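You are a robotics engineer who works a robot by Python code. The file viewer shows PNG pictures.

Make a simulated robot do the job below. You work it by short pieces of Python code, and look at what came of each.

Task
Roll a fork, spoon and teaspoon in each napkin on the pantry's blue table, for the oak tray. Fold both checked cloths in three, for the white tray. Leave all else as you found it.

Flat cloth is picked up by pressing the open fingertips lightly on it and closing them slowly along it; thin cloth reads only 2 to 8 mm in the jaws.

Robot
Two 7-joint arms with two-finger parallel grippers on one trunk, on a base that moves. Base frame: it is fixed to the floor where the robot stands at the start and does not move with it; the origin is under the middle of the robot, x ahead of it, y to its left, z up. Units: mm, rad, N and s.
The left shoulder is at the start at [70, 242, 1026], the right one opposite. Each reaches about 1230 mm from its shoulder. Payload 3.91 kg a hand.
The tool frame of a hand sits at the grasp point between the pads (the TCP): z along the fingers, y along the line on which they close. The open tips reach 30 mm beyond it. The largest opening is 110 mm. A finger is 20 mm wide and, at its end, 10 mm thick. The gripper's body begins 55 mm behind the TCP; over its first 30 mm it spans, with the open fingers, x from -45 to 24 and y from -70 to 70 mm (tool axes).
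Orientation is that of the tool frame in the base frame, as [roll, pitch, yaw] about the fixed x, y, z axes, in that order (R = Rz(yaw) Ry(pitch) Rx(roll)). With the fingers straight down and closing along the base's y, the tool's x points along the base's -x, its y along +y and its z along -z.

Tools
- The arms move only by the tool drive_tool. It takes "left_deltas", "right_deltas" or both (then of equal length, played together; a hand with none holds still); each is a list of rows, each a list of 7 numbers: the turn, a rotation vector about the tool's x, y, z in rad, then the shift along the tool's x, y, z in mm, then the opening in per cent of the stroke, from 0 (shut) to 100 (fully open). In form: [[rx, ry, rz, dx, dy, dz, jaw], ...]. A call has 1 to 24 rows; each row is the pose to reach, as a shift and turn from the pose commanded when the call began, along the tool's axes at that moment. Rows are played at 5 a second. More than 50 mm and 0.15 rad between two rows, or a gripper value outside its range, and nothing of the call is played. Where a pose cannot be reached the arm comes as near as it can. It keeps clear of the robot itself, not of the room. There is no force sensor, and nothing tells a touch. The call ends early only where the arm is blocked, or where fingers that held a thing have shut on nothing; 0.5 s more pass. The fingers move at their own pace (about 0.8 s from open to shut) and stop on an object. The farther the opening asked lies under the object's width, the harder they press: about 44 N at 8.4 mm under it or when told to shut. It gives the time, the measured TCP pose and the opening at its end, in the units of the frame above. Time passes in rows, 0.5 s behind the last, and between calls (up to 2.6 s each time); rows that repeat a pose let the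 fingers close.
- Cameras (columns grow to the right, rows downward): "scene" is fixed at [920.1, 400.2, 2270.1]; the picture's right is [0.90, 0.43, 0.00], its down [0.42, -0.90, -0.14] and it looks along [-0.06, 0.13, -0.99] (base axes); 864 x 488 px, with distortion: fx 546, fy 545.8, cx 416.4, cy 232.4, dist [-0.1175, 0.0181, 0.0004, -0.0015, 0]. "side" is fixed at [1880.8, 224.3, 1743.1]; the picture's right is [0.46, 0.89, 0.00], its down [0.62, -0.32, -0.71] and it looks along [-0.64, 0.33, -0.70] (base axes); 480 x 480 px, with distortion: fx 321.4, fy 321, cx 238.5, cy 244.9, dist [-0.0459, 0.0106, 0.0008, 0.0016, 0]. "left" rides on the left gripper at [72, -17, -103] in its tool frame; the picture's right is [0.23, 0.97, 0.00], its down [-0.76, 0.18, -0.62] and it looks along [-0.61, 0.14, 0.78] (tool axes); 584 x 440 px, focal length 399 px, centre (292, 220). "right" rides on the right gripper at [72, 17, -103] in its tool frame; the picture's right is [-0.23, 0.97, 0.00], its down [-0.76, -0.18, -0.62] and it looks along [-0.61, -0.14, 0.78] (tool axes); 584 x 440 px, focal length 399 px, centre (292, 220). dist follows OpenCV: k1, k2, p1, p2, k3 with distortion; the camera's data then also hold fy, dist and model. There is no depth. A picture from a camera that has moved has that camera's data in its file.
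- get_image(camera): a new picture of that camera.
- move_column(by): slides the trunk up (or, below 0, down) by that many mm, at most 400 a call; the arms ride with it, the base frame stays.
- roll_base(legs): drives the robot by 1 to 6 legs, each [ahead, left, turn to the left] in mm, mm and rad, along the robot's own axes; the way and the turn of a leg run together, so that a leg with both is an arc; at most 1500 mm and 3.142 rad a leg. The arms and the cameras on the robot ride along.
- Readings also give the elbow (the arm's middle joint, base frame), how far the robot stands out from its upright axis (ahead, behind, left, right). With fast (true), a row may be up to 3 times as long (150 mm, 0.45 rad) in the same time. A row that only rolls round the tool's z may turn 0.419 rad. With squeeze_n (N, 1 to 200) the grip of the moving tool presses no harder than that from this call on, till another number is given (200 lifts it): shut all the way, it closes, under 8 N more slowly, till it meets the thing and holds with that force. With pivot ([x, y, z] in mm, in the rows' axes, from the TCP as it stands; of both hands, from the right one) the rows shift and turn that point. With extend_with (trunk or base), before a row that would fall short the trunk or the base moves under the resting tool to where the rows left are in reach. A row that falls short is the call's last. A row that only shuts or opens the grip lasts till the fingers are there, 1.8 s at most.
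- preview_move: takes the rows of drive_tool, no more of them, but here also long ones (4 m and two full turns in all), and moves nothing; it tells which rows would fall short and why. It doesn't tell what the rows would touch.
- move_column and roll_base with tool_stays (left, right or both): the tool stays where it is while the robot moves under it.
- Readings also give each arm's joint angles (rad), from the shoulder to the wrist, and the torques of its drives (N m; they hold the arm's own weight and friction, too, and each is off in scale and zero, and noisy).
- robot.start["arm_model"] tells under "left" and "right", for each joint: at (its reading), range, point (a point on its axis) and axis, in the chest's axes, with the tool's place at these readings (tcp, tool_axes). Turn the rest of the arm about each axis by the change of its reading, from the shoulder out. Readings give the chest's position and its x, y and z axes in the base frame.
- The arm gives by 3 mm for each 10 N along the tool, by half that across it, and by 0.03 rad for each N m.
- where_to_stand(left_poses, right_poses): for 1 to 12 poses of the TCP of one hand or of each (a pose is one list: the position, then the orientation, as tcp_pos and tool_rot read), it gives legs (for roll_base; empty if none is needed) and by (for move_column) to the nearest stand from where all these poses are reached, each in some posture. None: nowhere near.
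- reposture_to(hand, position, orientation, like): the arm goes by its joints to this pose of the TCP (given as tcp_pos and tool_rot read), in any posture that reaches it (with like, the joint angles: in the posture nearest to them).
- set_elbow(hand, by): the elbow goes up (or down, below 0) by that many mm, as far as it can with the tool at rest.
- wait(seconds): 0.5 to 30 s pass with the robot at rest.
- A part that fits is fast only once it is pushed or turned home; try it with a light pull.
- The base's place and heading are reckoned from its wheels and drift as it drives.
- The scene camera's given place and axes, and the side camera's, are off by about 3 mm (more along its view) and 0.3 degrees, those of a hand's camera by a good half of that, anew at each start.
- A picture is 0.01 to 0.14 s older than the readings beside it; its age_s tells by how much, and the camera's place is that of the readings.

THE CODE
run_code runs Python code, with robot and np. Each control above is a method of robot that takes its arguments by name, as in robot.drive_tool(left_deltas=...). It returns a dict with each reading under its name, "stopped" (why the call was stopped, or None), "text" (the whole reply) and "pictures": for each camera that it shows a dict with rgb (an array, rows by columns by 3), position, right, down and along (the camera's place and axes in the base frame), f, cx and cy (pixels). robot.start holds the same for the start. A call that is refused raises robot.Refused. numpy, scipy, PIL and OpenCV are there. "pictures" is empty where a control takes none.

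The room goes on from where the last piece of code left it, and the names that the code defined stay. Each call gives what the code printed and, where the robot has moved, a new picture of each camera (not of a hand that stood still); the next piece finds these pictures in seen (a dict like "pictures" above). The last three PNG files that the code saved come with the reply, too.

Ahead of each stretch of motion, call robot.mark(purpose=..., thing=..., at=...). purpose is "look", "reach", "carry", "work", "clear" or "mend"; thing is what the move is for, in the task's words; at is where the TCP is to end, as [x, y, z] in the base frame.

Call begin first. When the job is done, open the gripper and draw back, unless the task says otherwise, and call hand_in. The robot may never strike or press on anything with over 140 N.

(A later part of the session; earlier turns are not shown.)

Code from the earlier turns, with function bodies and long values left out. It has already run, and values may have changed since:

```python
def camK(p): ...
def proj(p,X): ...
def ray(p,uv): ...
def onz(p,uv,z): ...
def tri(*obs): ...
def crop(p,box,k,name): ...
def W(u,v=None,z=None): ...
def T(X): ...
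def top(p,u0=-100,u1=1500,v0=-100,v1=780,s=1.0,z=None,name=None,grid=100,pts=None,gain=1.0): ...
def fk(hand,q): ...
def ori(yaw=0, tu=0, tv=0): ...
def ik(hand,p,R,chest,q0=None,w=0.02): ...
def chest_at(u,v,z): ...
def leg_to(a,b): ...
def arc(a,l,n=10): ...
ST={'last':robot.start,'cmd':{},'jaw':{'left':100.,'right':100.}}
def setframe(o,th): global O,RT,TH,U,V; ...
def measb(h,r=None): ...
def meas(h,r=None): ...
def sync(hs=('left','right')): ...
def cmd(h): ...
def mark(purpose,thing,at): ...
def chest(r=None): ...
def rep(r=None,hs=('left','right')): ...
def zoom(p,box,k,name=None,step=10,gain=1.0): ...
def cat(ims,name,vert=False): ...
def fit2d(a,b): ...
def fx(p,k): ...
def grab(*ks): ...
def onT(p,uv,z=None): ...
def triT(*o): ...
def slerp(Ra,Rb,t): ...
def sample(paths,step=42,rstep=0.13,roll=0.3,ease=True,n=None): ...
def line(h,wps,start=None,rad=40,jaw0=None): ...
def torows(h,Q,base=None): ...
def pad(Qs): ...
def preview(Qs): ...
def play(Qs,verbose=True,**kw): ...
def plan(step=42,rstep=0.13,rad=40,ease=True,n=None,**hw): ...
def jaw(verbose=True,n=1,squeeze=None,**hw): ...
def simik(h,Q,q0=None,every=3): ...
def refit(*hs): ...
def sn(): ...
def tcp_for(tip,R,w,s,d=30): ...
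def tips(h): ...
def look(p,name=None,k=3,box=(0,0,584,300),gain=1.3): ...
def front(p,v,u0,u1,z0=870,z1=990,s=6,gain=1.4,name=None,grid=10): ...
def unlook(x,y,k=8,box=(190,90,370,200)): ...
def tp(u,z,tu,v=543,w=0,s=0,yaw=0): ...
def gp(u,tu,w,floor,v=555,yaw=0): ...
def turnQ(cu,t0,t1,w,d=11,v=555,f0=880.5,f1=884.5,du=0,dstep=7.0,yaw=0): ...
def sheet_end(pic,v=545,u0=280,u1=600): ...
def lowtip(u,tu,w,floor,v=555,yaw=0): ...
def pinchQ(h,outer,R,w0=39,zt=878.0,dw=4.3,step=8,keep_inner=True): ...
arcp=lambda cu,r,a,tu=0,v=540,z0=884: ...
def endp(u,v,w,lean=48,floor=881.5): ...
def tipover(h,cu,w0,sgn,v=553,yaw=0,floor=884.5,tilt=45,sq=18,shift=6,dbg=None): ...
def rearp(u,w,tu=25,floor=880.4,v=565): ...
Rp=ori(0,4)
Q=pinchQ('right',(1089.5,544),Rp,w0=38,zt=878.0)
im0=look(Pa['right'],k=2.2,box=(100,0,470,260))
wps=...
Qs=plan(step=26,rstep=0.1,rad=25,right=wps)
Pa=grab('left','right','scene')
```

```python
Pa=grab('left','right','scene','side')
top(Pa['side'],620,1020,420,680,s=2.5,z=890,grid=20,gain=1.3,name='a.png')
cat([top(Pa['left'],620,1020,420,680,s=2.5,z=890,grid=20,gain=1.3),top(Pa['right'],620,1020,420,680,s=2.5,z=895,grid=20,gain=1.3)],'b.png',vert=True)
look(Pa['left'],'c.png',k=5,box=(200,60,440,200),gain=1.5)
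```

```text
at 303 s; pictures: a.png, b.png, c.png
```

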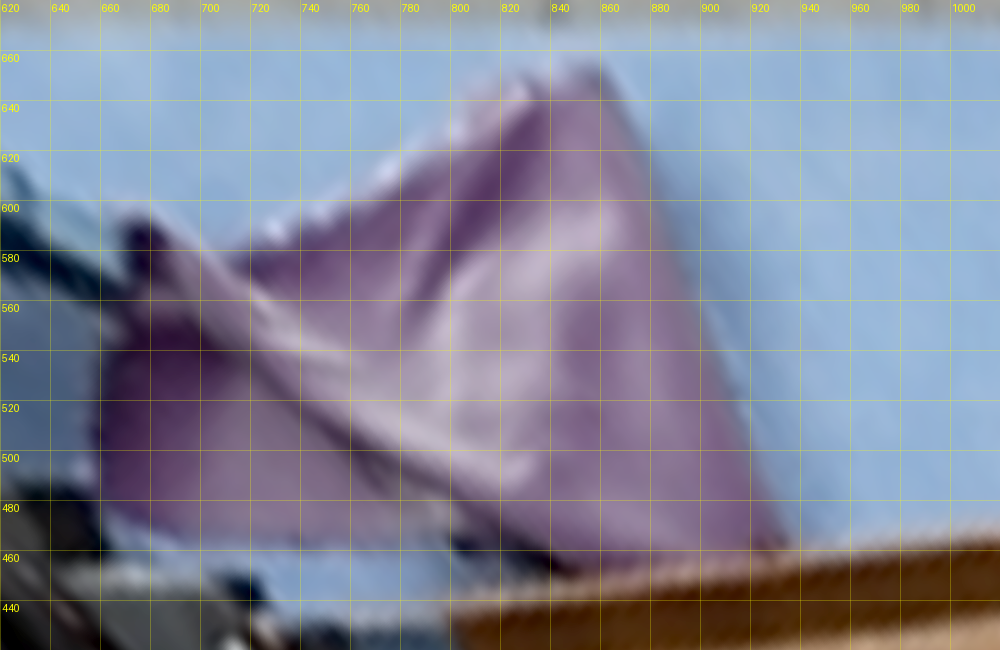

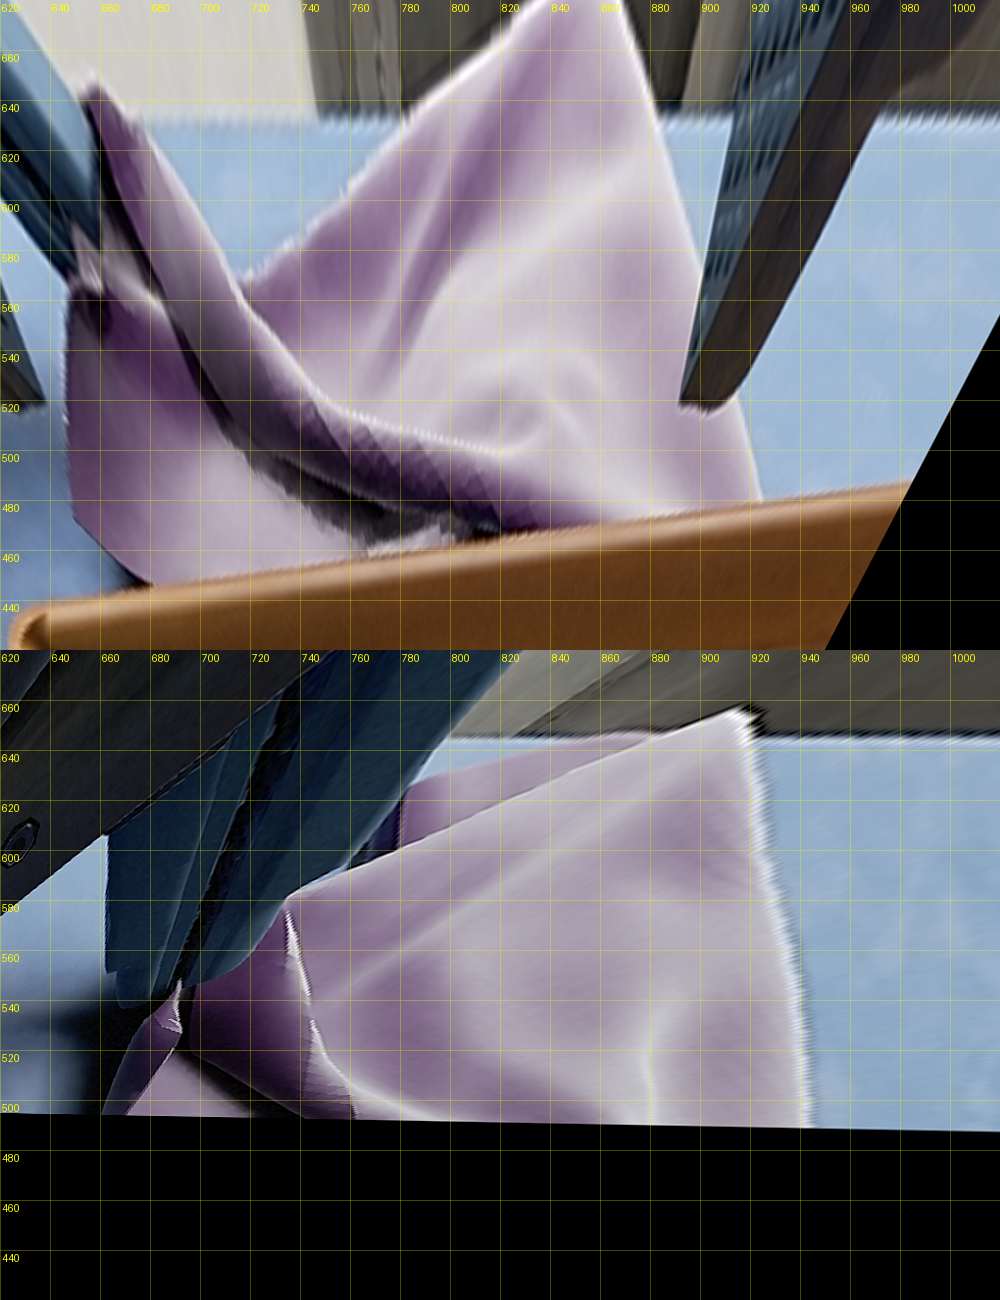

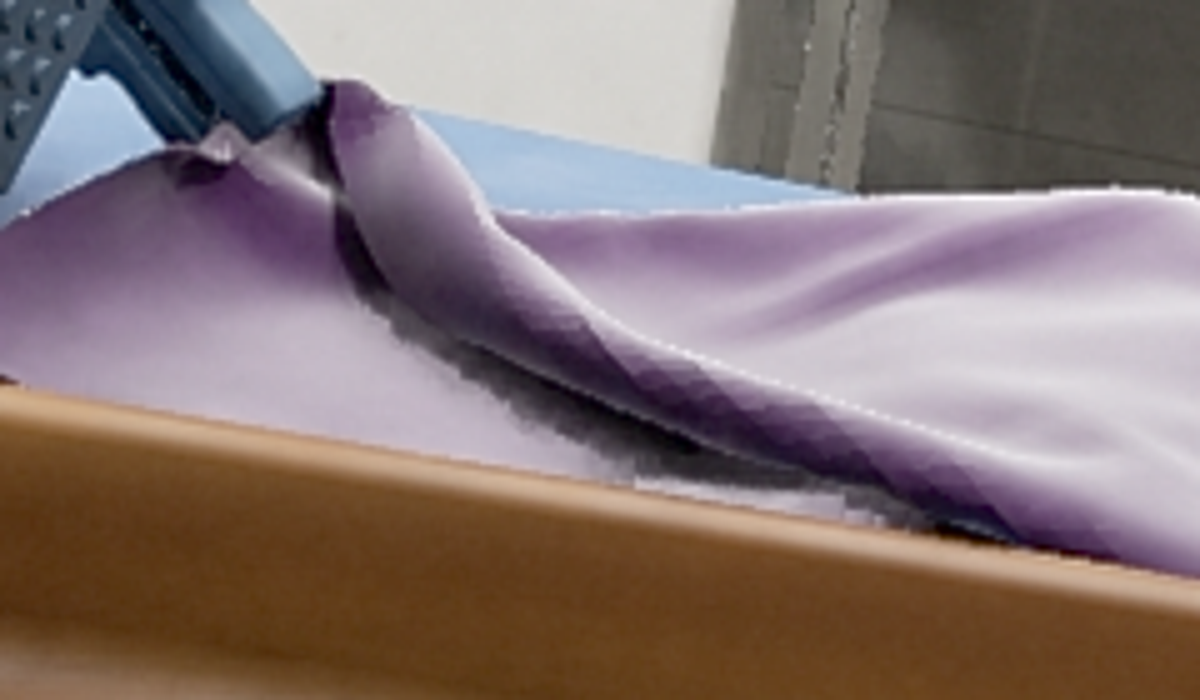

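```python
Qs=plan(step=10,rstep=0.1,rad=5,right=[tp(676,894,-50,544)])
p,R,j=Qs['right'][-1]
Qs['right']+=[(p+[0,0,2],R,9),(p+[0,0,3],R,13)]
play(Qs,False)
mark('clear','napkin 2: free end',tp(900,985,18,490)[0])
Qs=plan(step=38,rstep=0.13,rad=35,right=[(*tp(650,903,-50,544),13),(*tp(690,985,-30,540),30),(*tp(900,985,18,490),38)])
play(Qs); refit('right')
Pa=grab('left','right','scene','side')
look(Pa['right'],'b.png',k=2,box=(0,0,584,300))
cat([top(Pa['scene'],620,1020,400,680,s=2.5,grid=20,z=890,gain=1.6),top(Pa['right'],620,1020,400,680,s=2.5,z=890,grid=20,gain=1.3)],'a.png',vert=True)
```

```text
t 307.5 stopped None chest [ 661.05 -312.31 1294.4 ]
  right [ 909.29  489.95 1013.2 ] grip 35.9 off [ 0.02 -0.05 -0.33] 0.003 q [ 1.5   0.87 -1.64  1.69  1.73 -1.22  0.75] elb [1297.  109. 1266.]
at 308 s; pictures: scene, right, side, b.png, a.png
```

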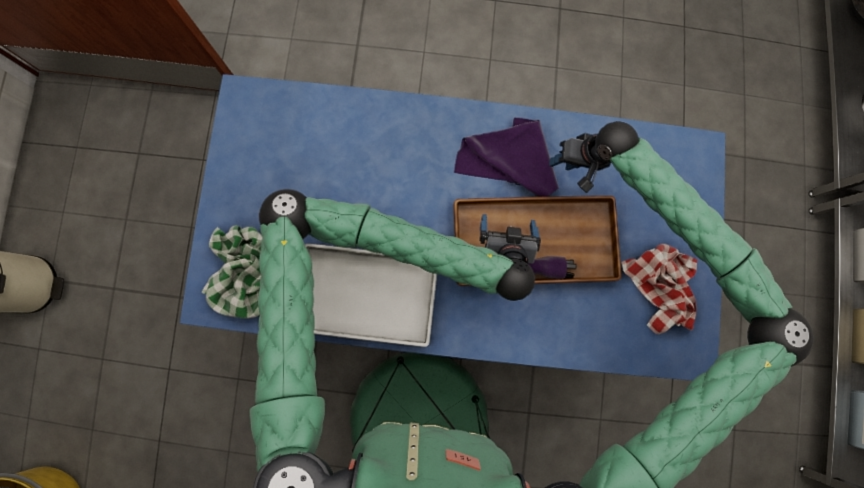

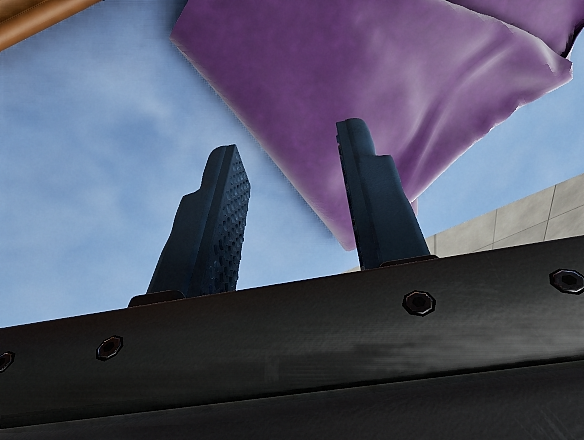

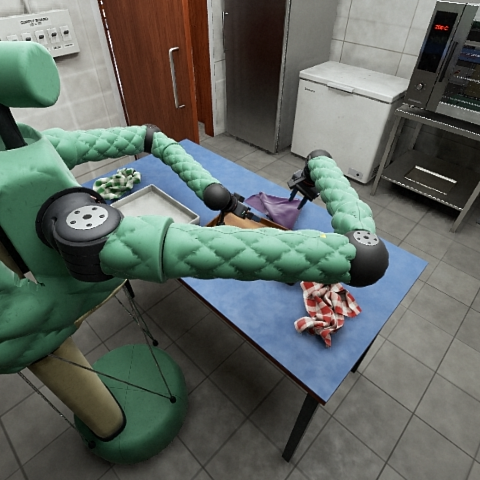

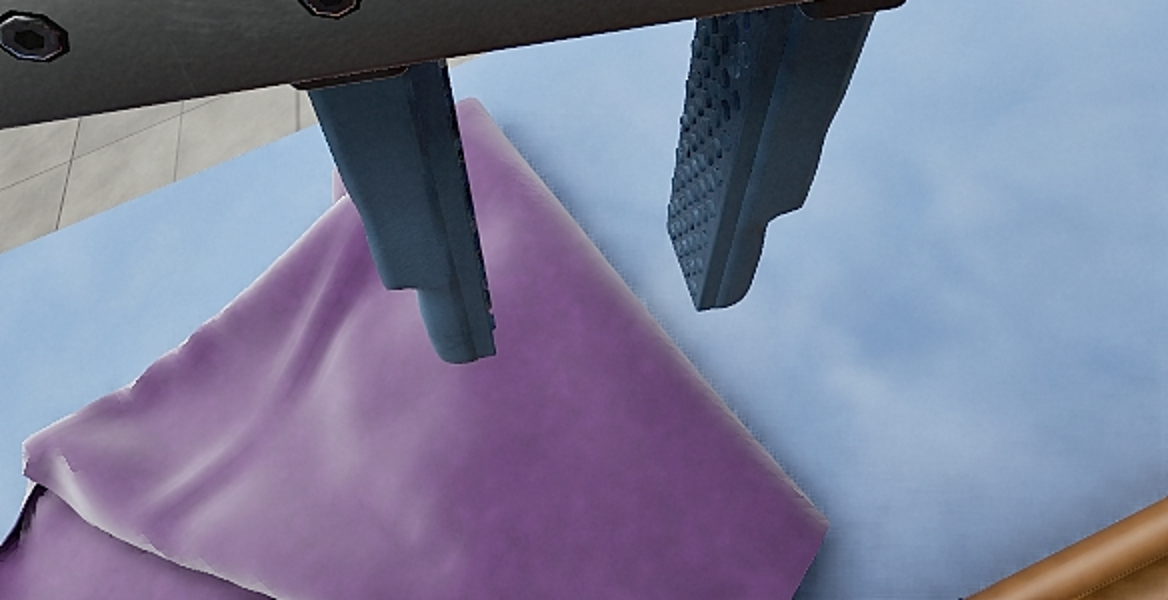

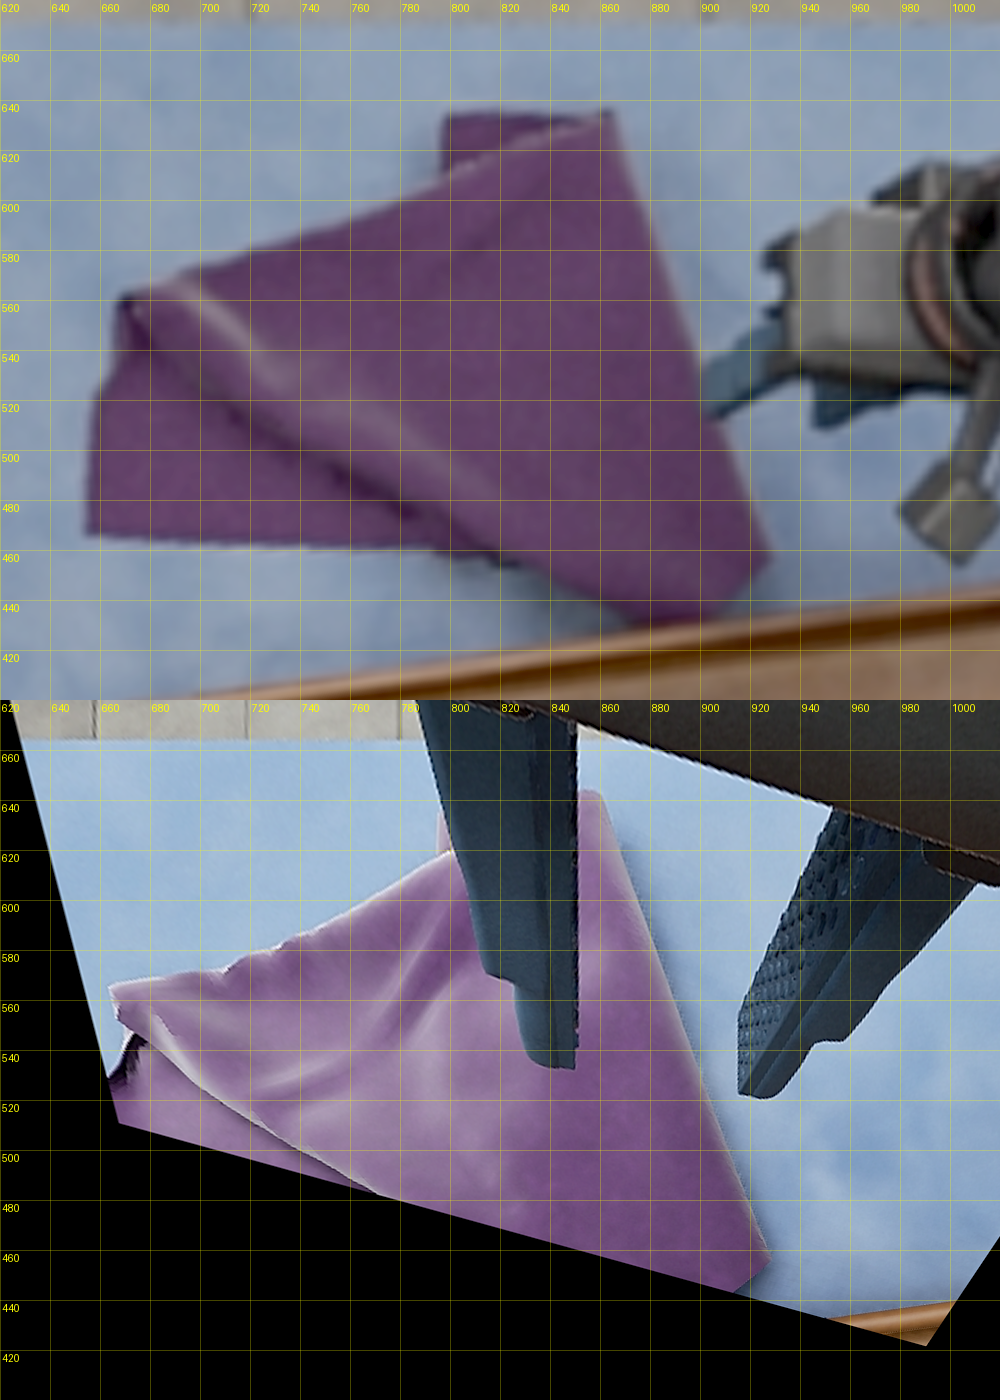

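```python
Rn=ori(58); mark('mend','napkin 2: outer layer',(770,492,920))
Qs=plan(step=34,rstep=0.16,rad=30,right=[((772,492,972),Rn,36)])
play(Qs); refit('right')
Pa=grab('left','right','scene','side')
cat([look(Pa['right'],k=2,box=(0,0,584,300)),front(Pa['left'],490,680,880,870,950,s=5.8)],'b.png',vert=True)
top(Pa['right'],640,880,420,640,s=4,z=895,grid=20,gain=1.3,name='a.png')
```

```text
t 309.6 stopped None chest [ 659.3  -311.55 1294.3 ]
  right [772.14 492.31 972.4 ] grip 35.9 off [0.14 0.31 0.4 ] 0.007 q [ 1.54  0.58 -1.75  1.64  1.52 -1.37  0.04] elb [1177.  206. 1272.]
at 310 s; pictures: scene, right, side, b.png, a.png
```

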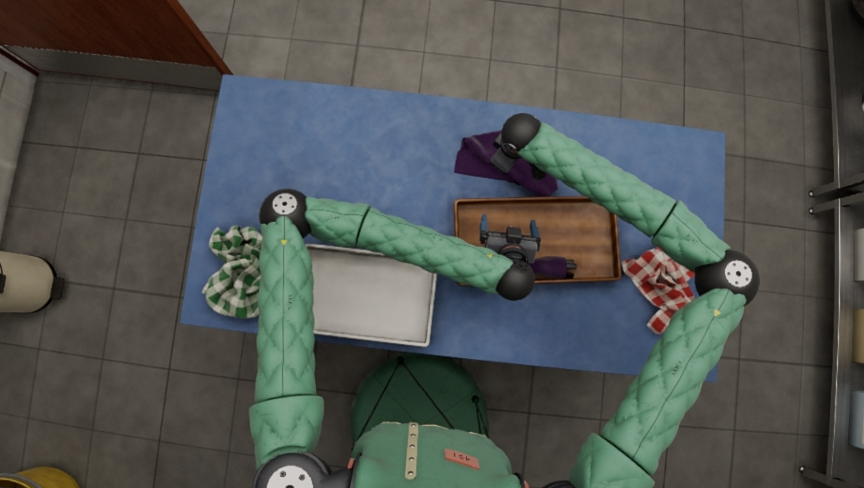

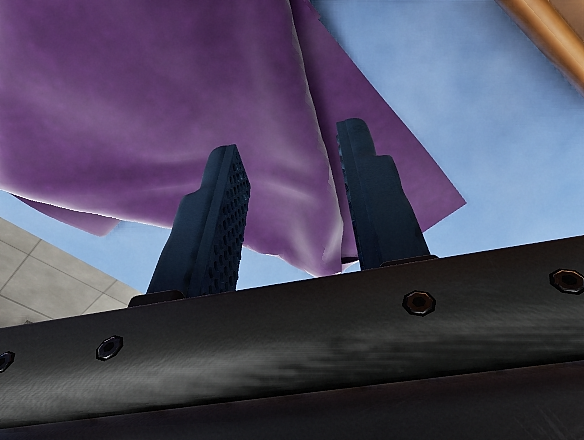

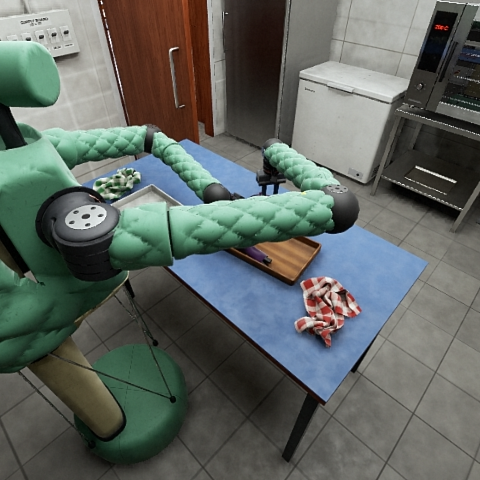

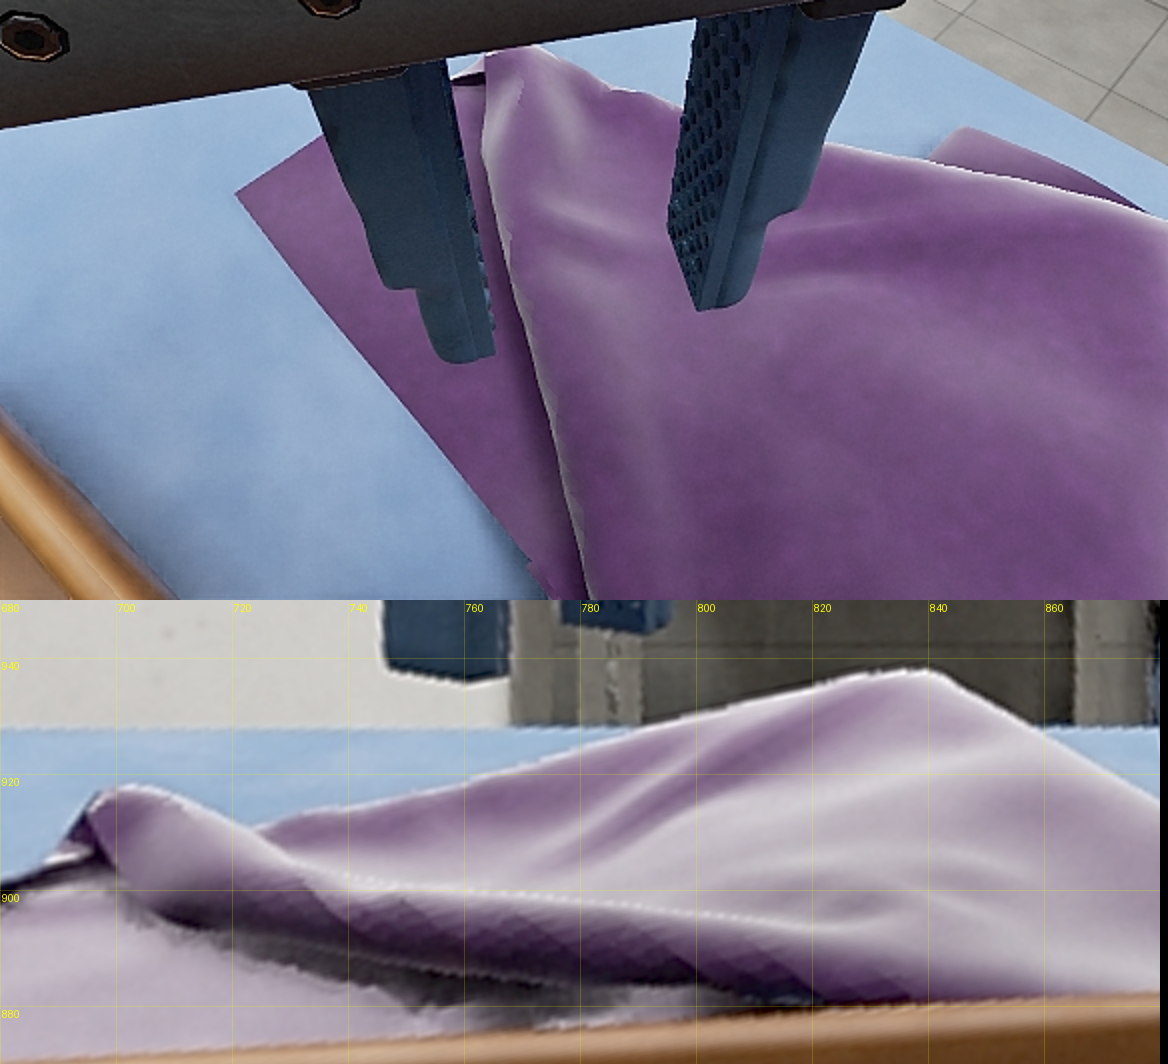

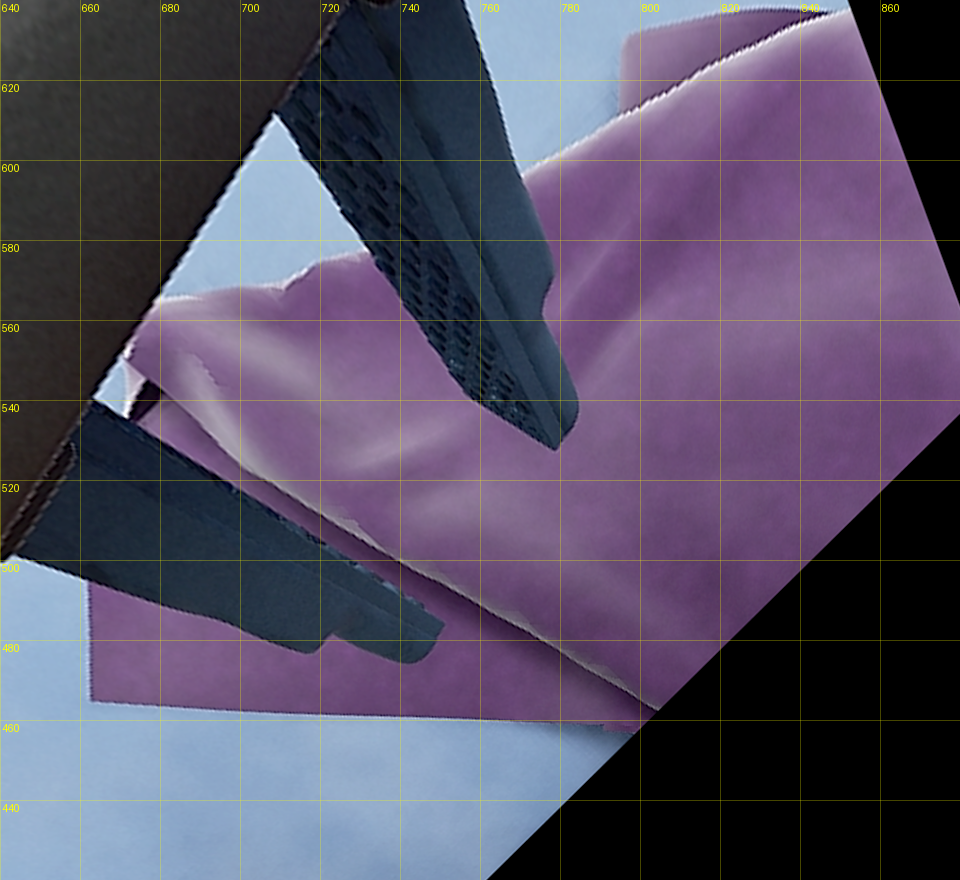

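```python
Rn=ori(58,-2,-3.4); s=1 if Rn[2,1]<0 else -1; print(s*Rn[:,1])
p0=tcp_for((759.5,480.5,905),Rn,34,s)
Q0=sample({'right':line('right',[(p0,Rn,34)])},step=14,ease=False)['right']
play({'right':Q0},False)
Q=pinchQ('right',(759.5,480.5),Rn,w0=34,zt=884.5)
play({'right':Q},squeeze_n=20); print(tips('right'))
p,R=cmd('right')
mark('mend','napkin 2: outer layer',p+[0,15,70])
Qs=plan(step=16,rad=20,right=[(p+[0,12,70],ori(42),0)])
play(Qs)
Pa=grab('left','right','scene','side')
cat([look(Pa['right'],k=1.8,box=(0,0,584,300)),look(Pa['left'],k=2.4,box=(100,0,584,260))],'b.png',vert=True)
top(Pa['side'],620,1020,420,680,s=2.5,z=890,grid=20,gain=1.3,name='a.png')
```

```text
[-0.53 -0.85 -0.07]
t 314.1 stopped None chest [ 659.3  -311.55 1294.6 ]
  right [772.21 501.36 915.7 ] grip 2.1 off [-0.7  -0.44  0.01] 0.003 q [ 1.49  0.56 -1.8   1.62  1.4  -1.31  0.07] elb [1165.  210. 1248.]
(array([772.79, 502.29, 885.7 ]), array([773.9 , 504.07, 885.85]))
t 315.8 stopped None chest [ 659.62 -311.56 1294.1 ]
  right [773.4  513.41 985.3 ] grip 2.1 off [ 0.49 -0.4  -0.39] 0.006 q [ 1.54  0.56 -1.73  1.59  1.53 -1.39  0.28] elb [1170.  210. 1273.]
at 316 s; pictures: scene, right, side, b.png, a.png
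```

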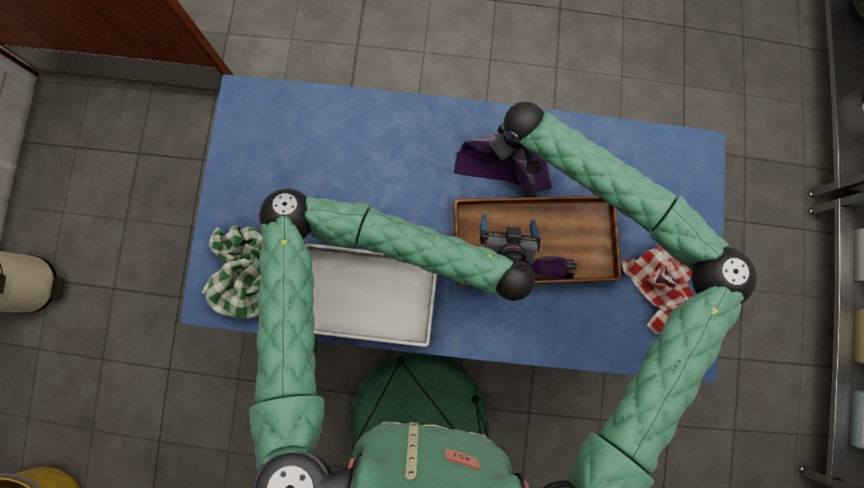

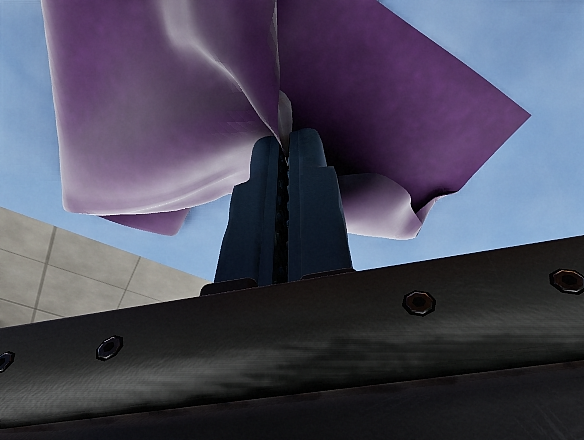

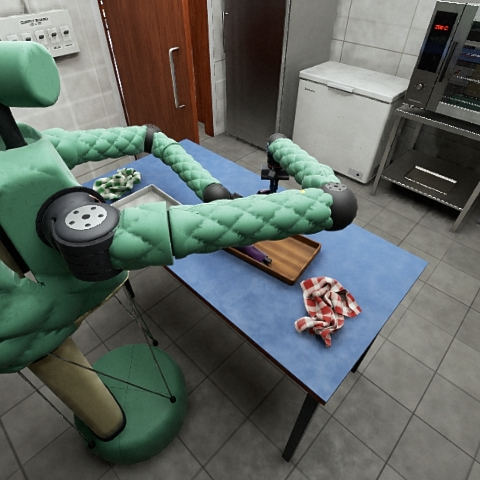

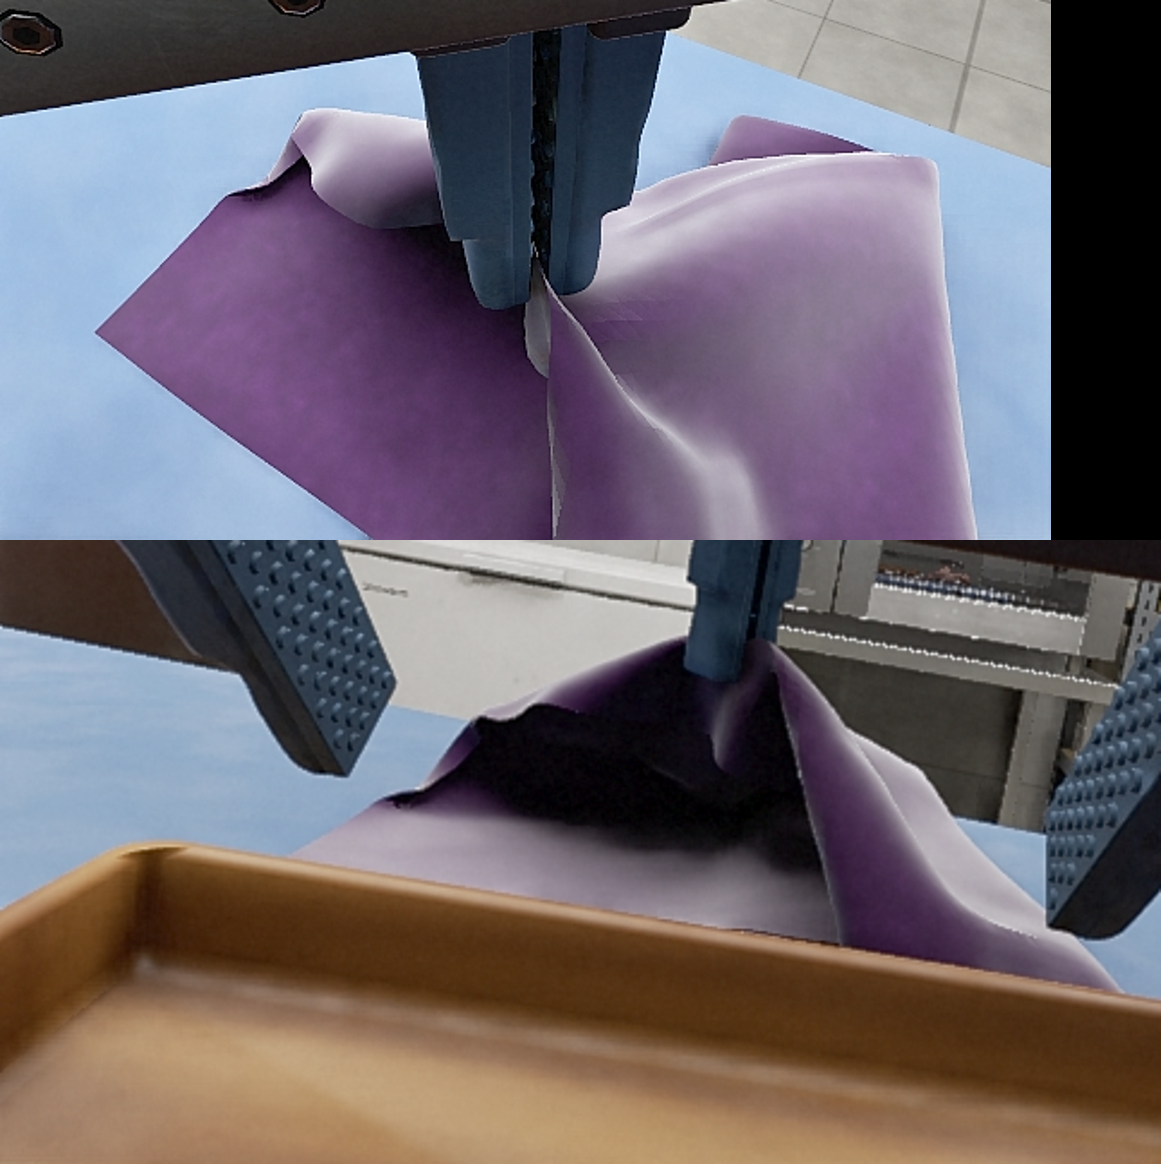

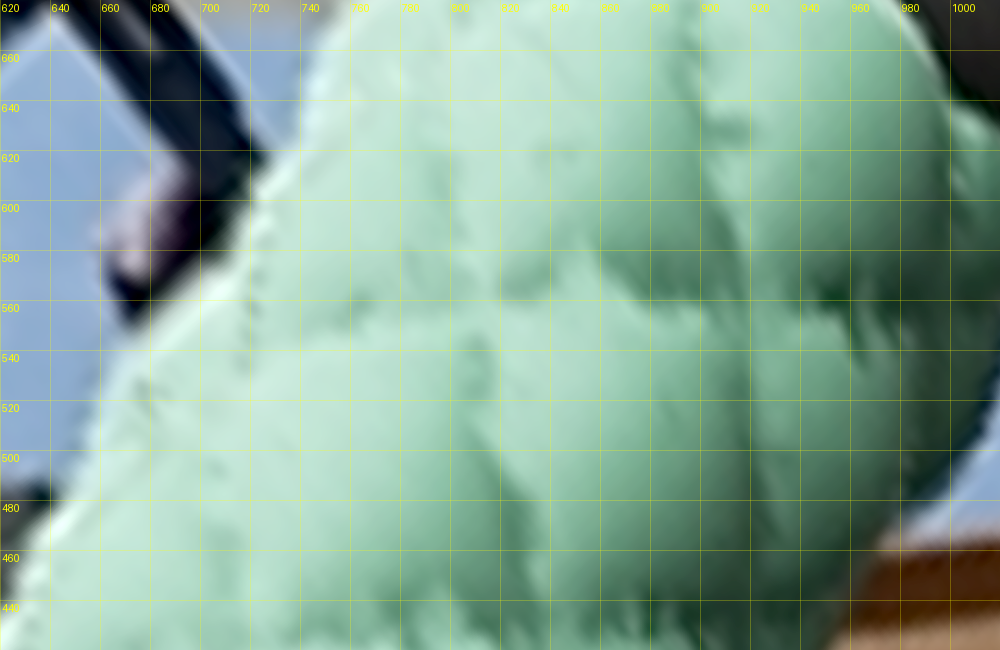

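```python
mark('mend','napkin 2: outer layer',(800,580,1065))
Qs=plan(step=20,rad=25,right=[((790,550,1040),ori(28),0),((800,580,1065),ori(16),0)])
play(Qs)
Pa=grab('left','right','scene','side')
cat([look(Pa['right'],k=1.8,box=(0,0,584,300),gain=1.6),look(Pa['left'],k=2.4,box=(100,0,584,260),gain=1.8)],'b.png',vert=True)
top(Pa['scene'],620,1020,400,680,s=2.5,z=890,grid=20,gain=1.6,name='a.png')
```

```text
t 317.8 stopped None chest [ 659.5 -311.3 1295.7]
  right [ 800.75  579.73 1064.8 ] grip 2.1 off [ 0.75 -0.27 -0.2 ] 0.002 q [ 1.61  0.54 -1.69  1.43  1.61 -1.47  0.59] elb [1156.  218. 1311.]
at 319 s; pictures: scene, right, side, b.png, a.png
```

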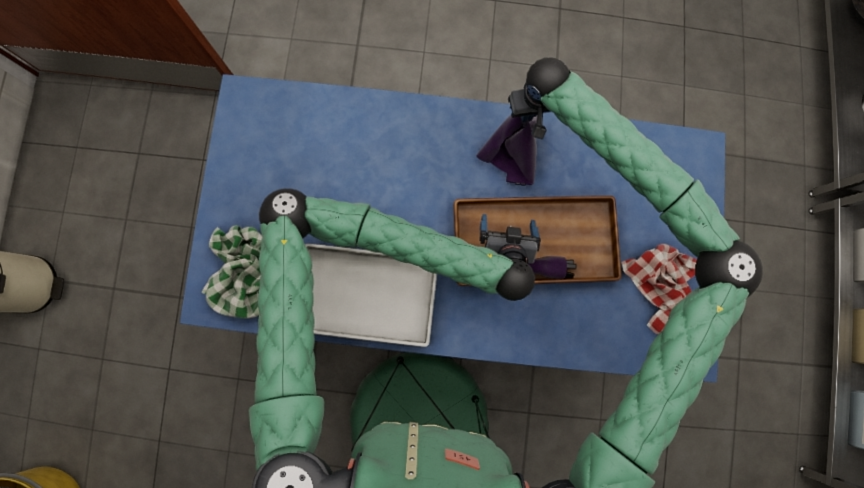

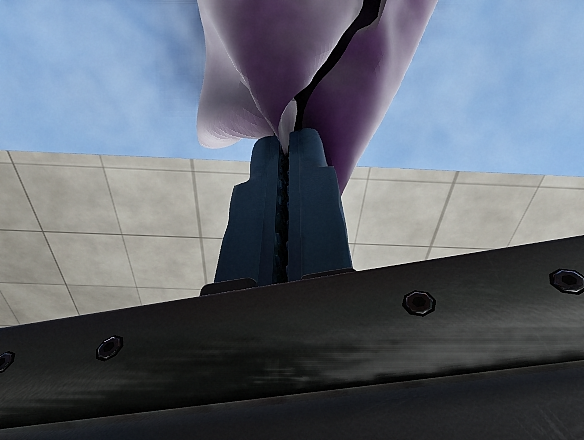

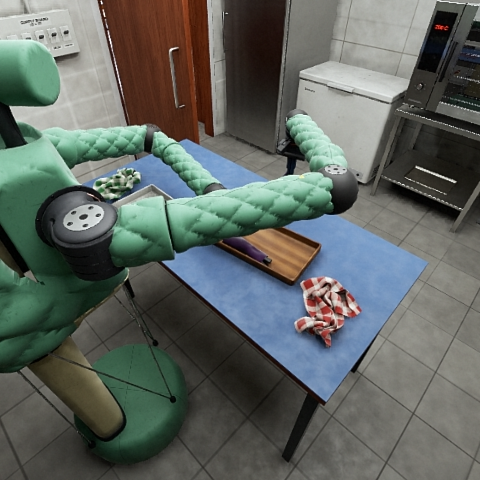

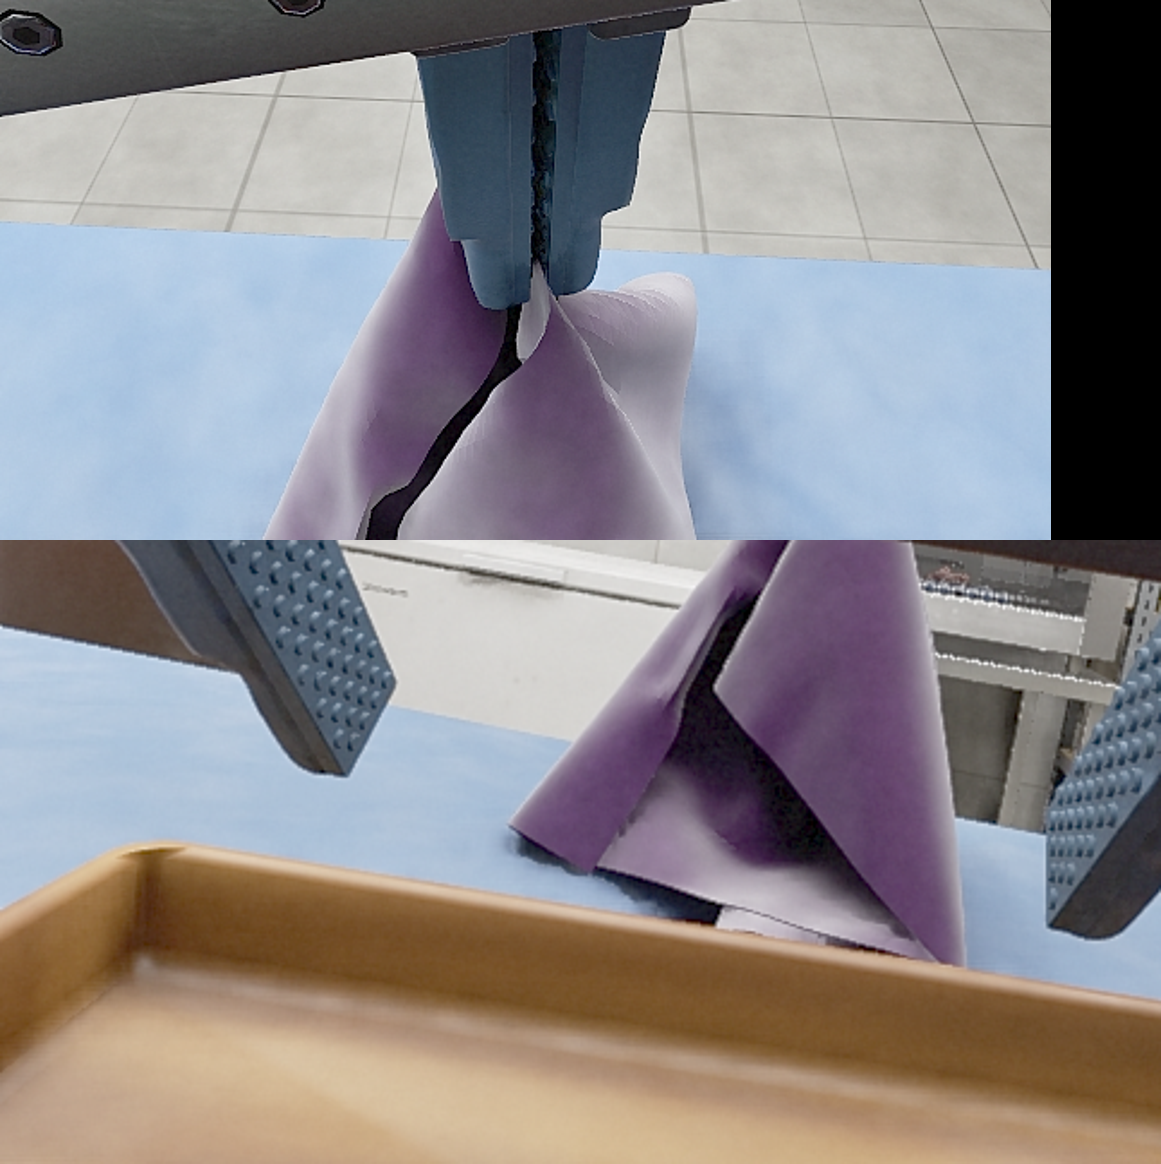

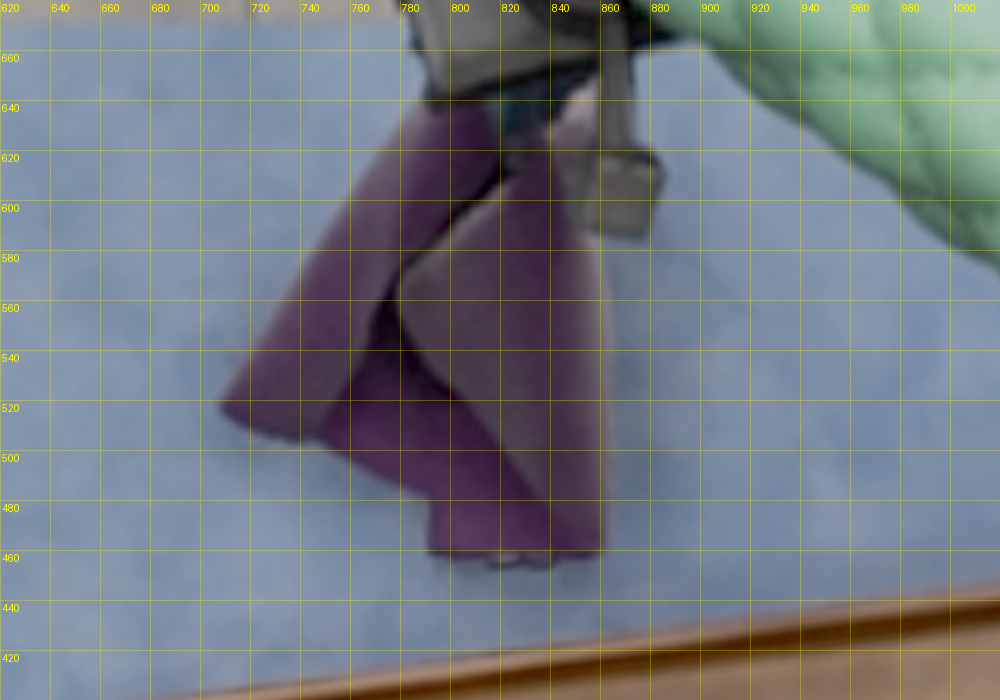

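```python
mark('mend','napkin 2: outer layer',(868,585,1086))
Qs=plan(step=16,rad=25,right=[((835,585,1080),ori(25),0),((868,585,1086),ori(35),0)])
play(Qs)
Pa=grab('left','right','scene','side')
cat([look(Pa['right'],k=1.8,box=(0,0,584,300),gain=1.6),look(Pa['left'],k=2.4,box=(100,0,584,260),gain=1.8)],'b.png',vert=True)
top(Pa['scene'],620,1020,400,680,s=2.5,z=890,grid=20,gain=1.8,name='a.png')
```

```text
t 320.2 stopped None chest [ 660.23 -311.36 1293.4 ]
  right [ 867.94  585.26 1085.6 ] grip 2.1 off [-0.06  0.26 -0.4 ] 0.004 q [ 1.64  0.62 -1.69  1.44  1.63 -1.49  0.18] elb [1194.  195. 1319.]
at 321 s; pictures: scene, right, side, b.png, a.png
```

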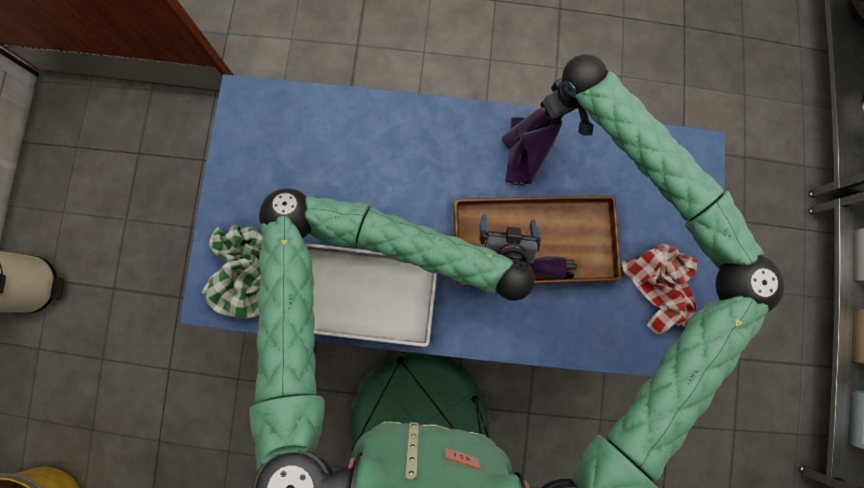

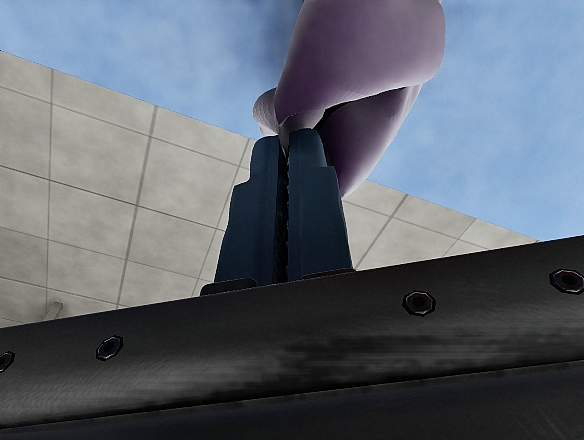

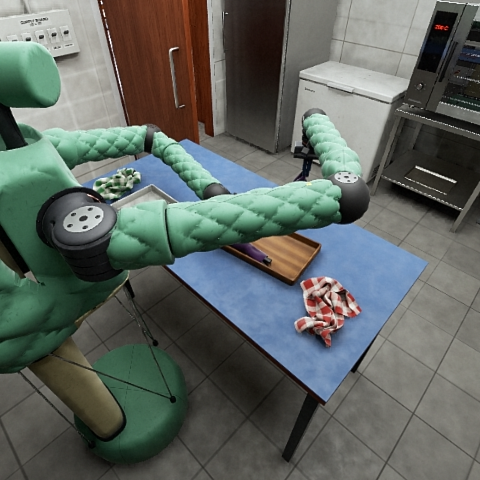

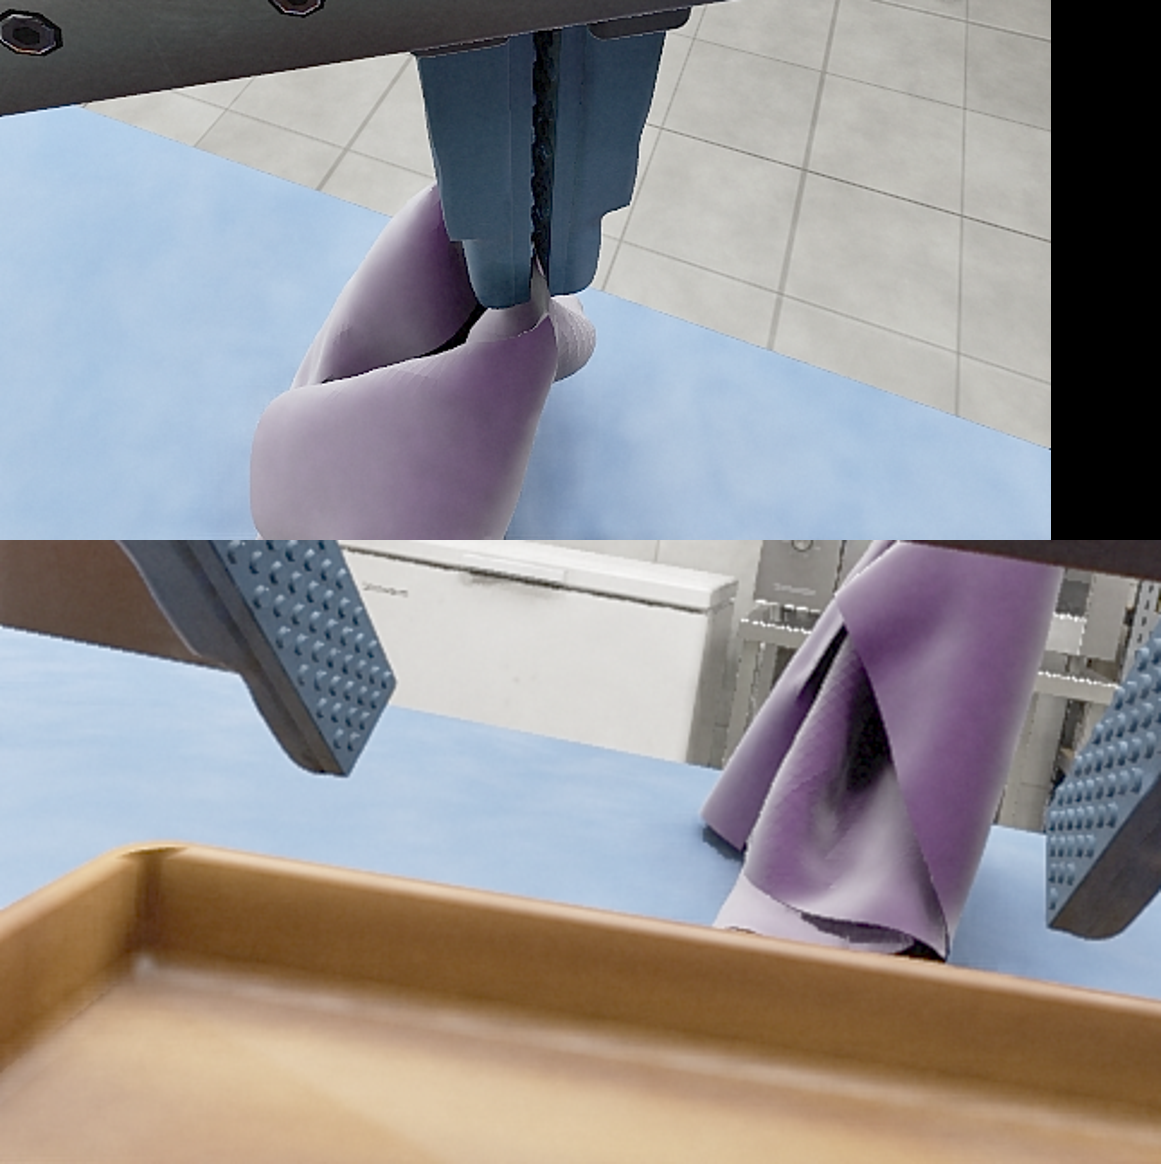

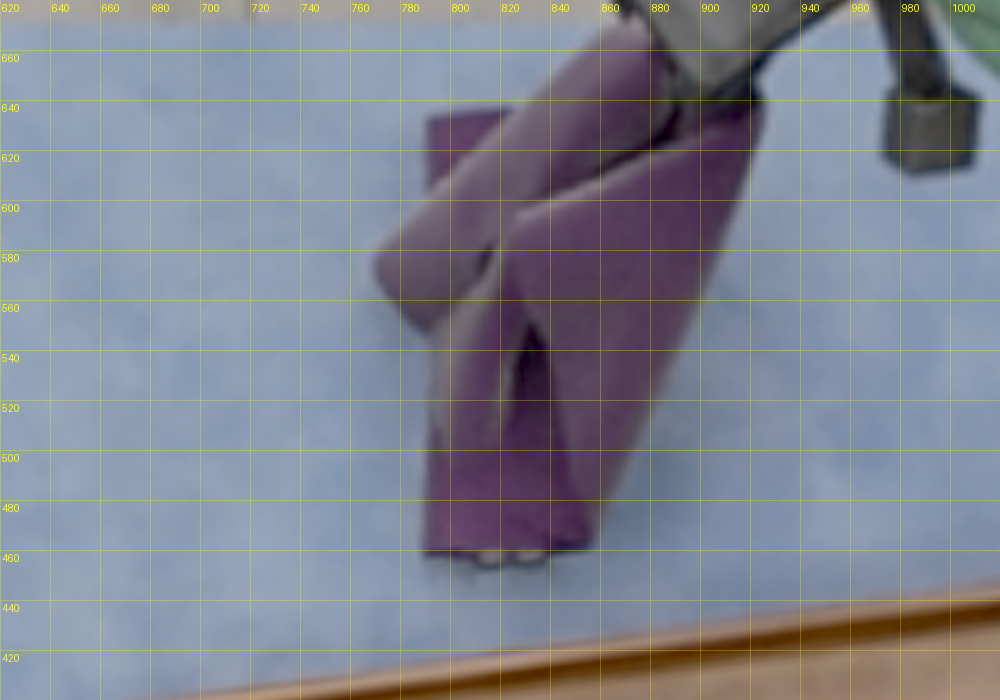

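```python
mark('mend','napkin 2: loose end back off the bundle',tp(1020,900,35,585)[0])
wps=[arcp(853,r,a,tu,585) for a,tu,r in ((110,8,170),(130,18,170),(150,28,170),(166,35,170))]+[tp(1021,897,35,585)]
wps=[(p,ori(y,tu)) for (p,R),y,tu in zip(wps,(26,18,10,4,0),(8,18,28,35,35))]
Qs=plan(step=26,rstep=0.1,rad=25,right=wps)
play(Qs)
Pa=grab('left','right','scene','side')
cat([look(Pa['right'],k=1.8,box=(0,0,584,300),gain=1.6),look(Pa['left'],k=2.4,box=(0,0,484,260),gain=1.5)],'b.png',vert=True)
top(Pa['scene'],720,1120,400,680,s=2.5,z=890,grid=20,gain=1.8,name='a.png')
```

```text
t 323.8 stopped None chest [ 661.73 -311.92 1294.9 ]
  right [1037.63  585.15  921.7 ] grip 2.1 off [-0.57  0.15  0.13] 0.002 q [ 1.28  0.84 -1.49  1.23  2.04 -1.2   0.19] elb [1287.  105. 1187.]
at 324 s; pictures: scene, right, side, b.png, a.png
```

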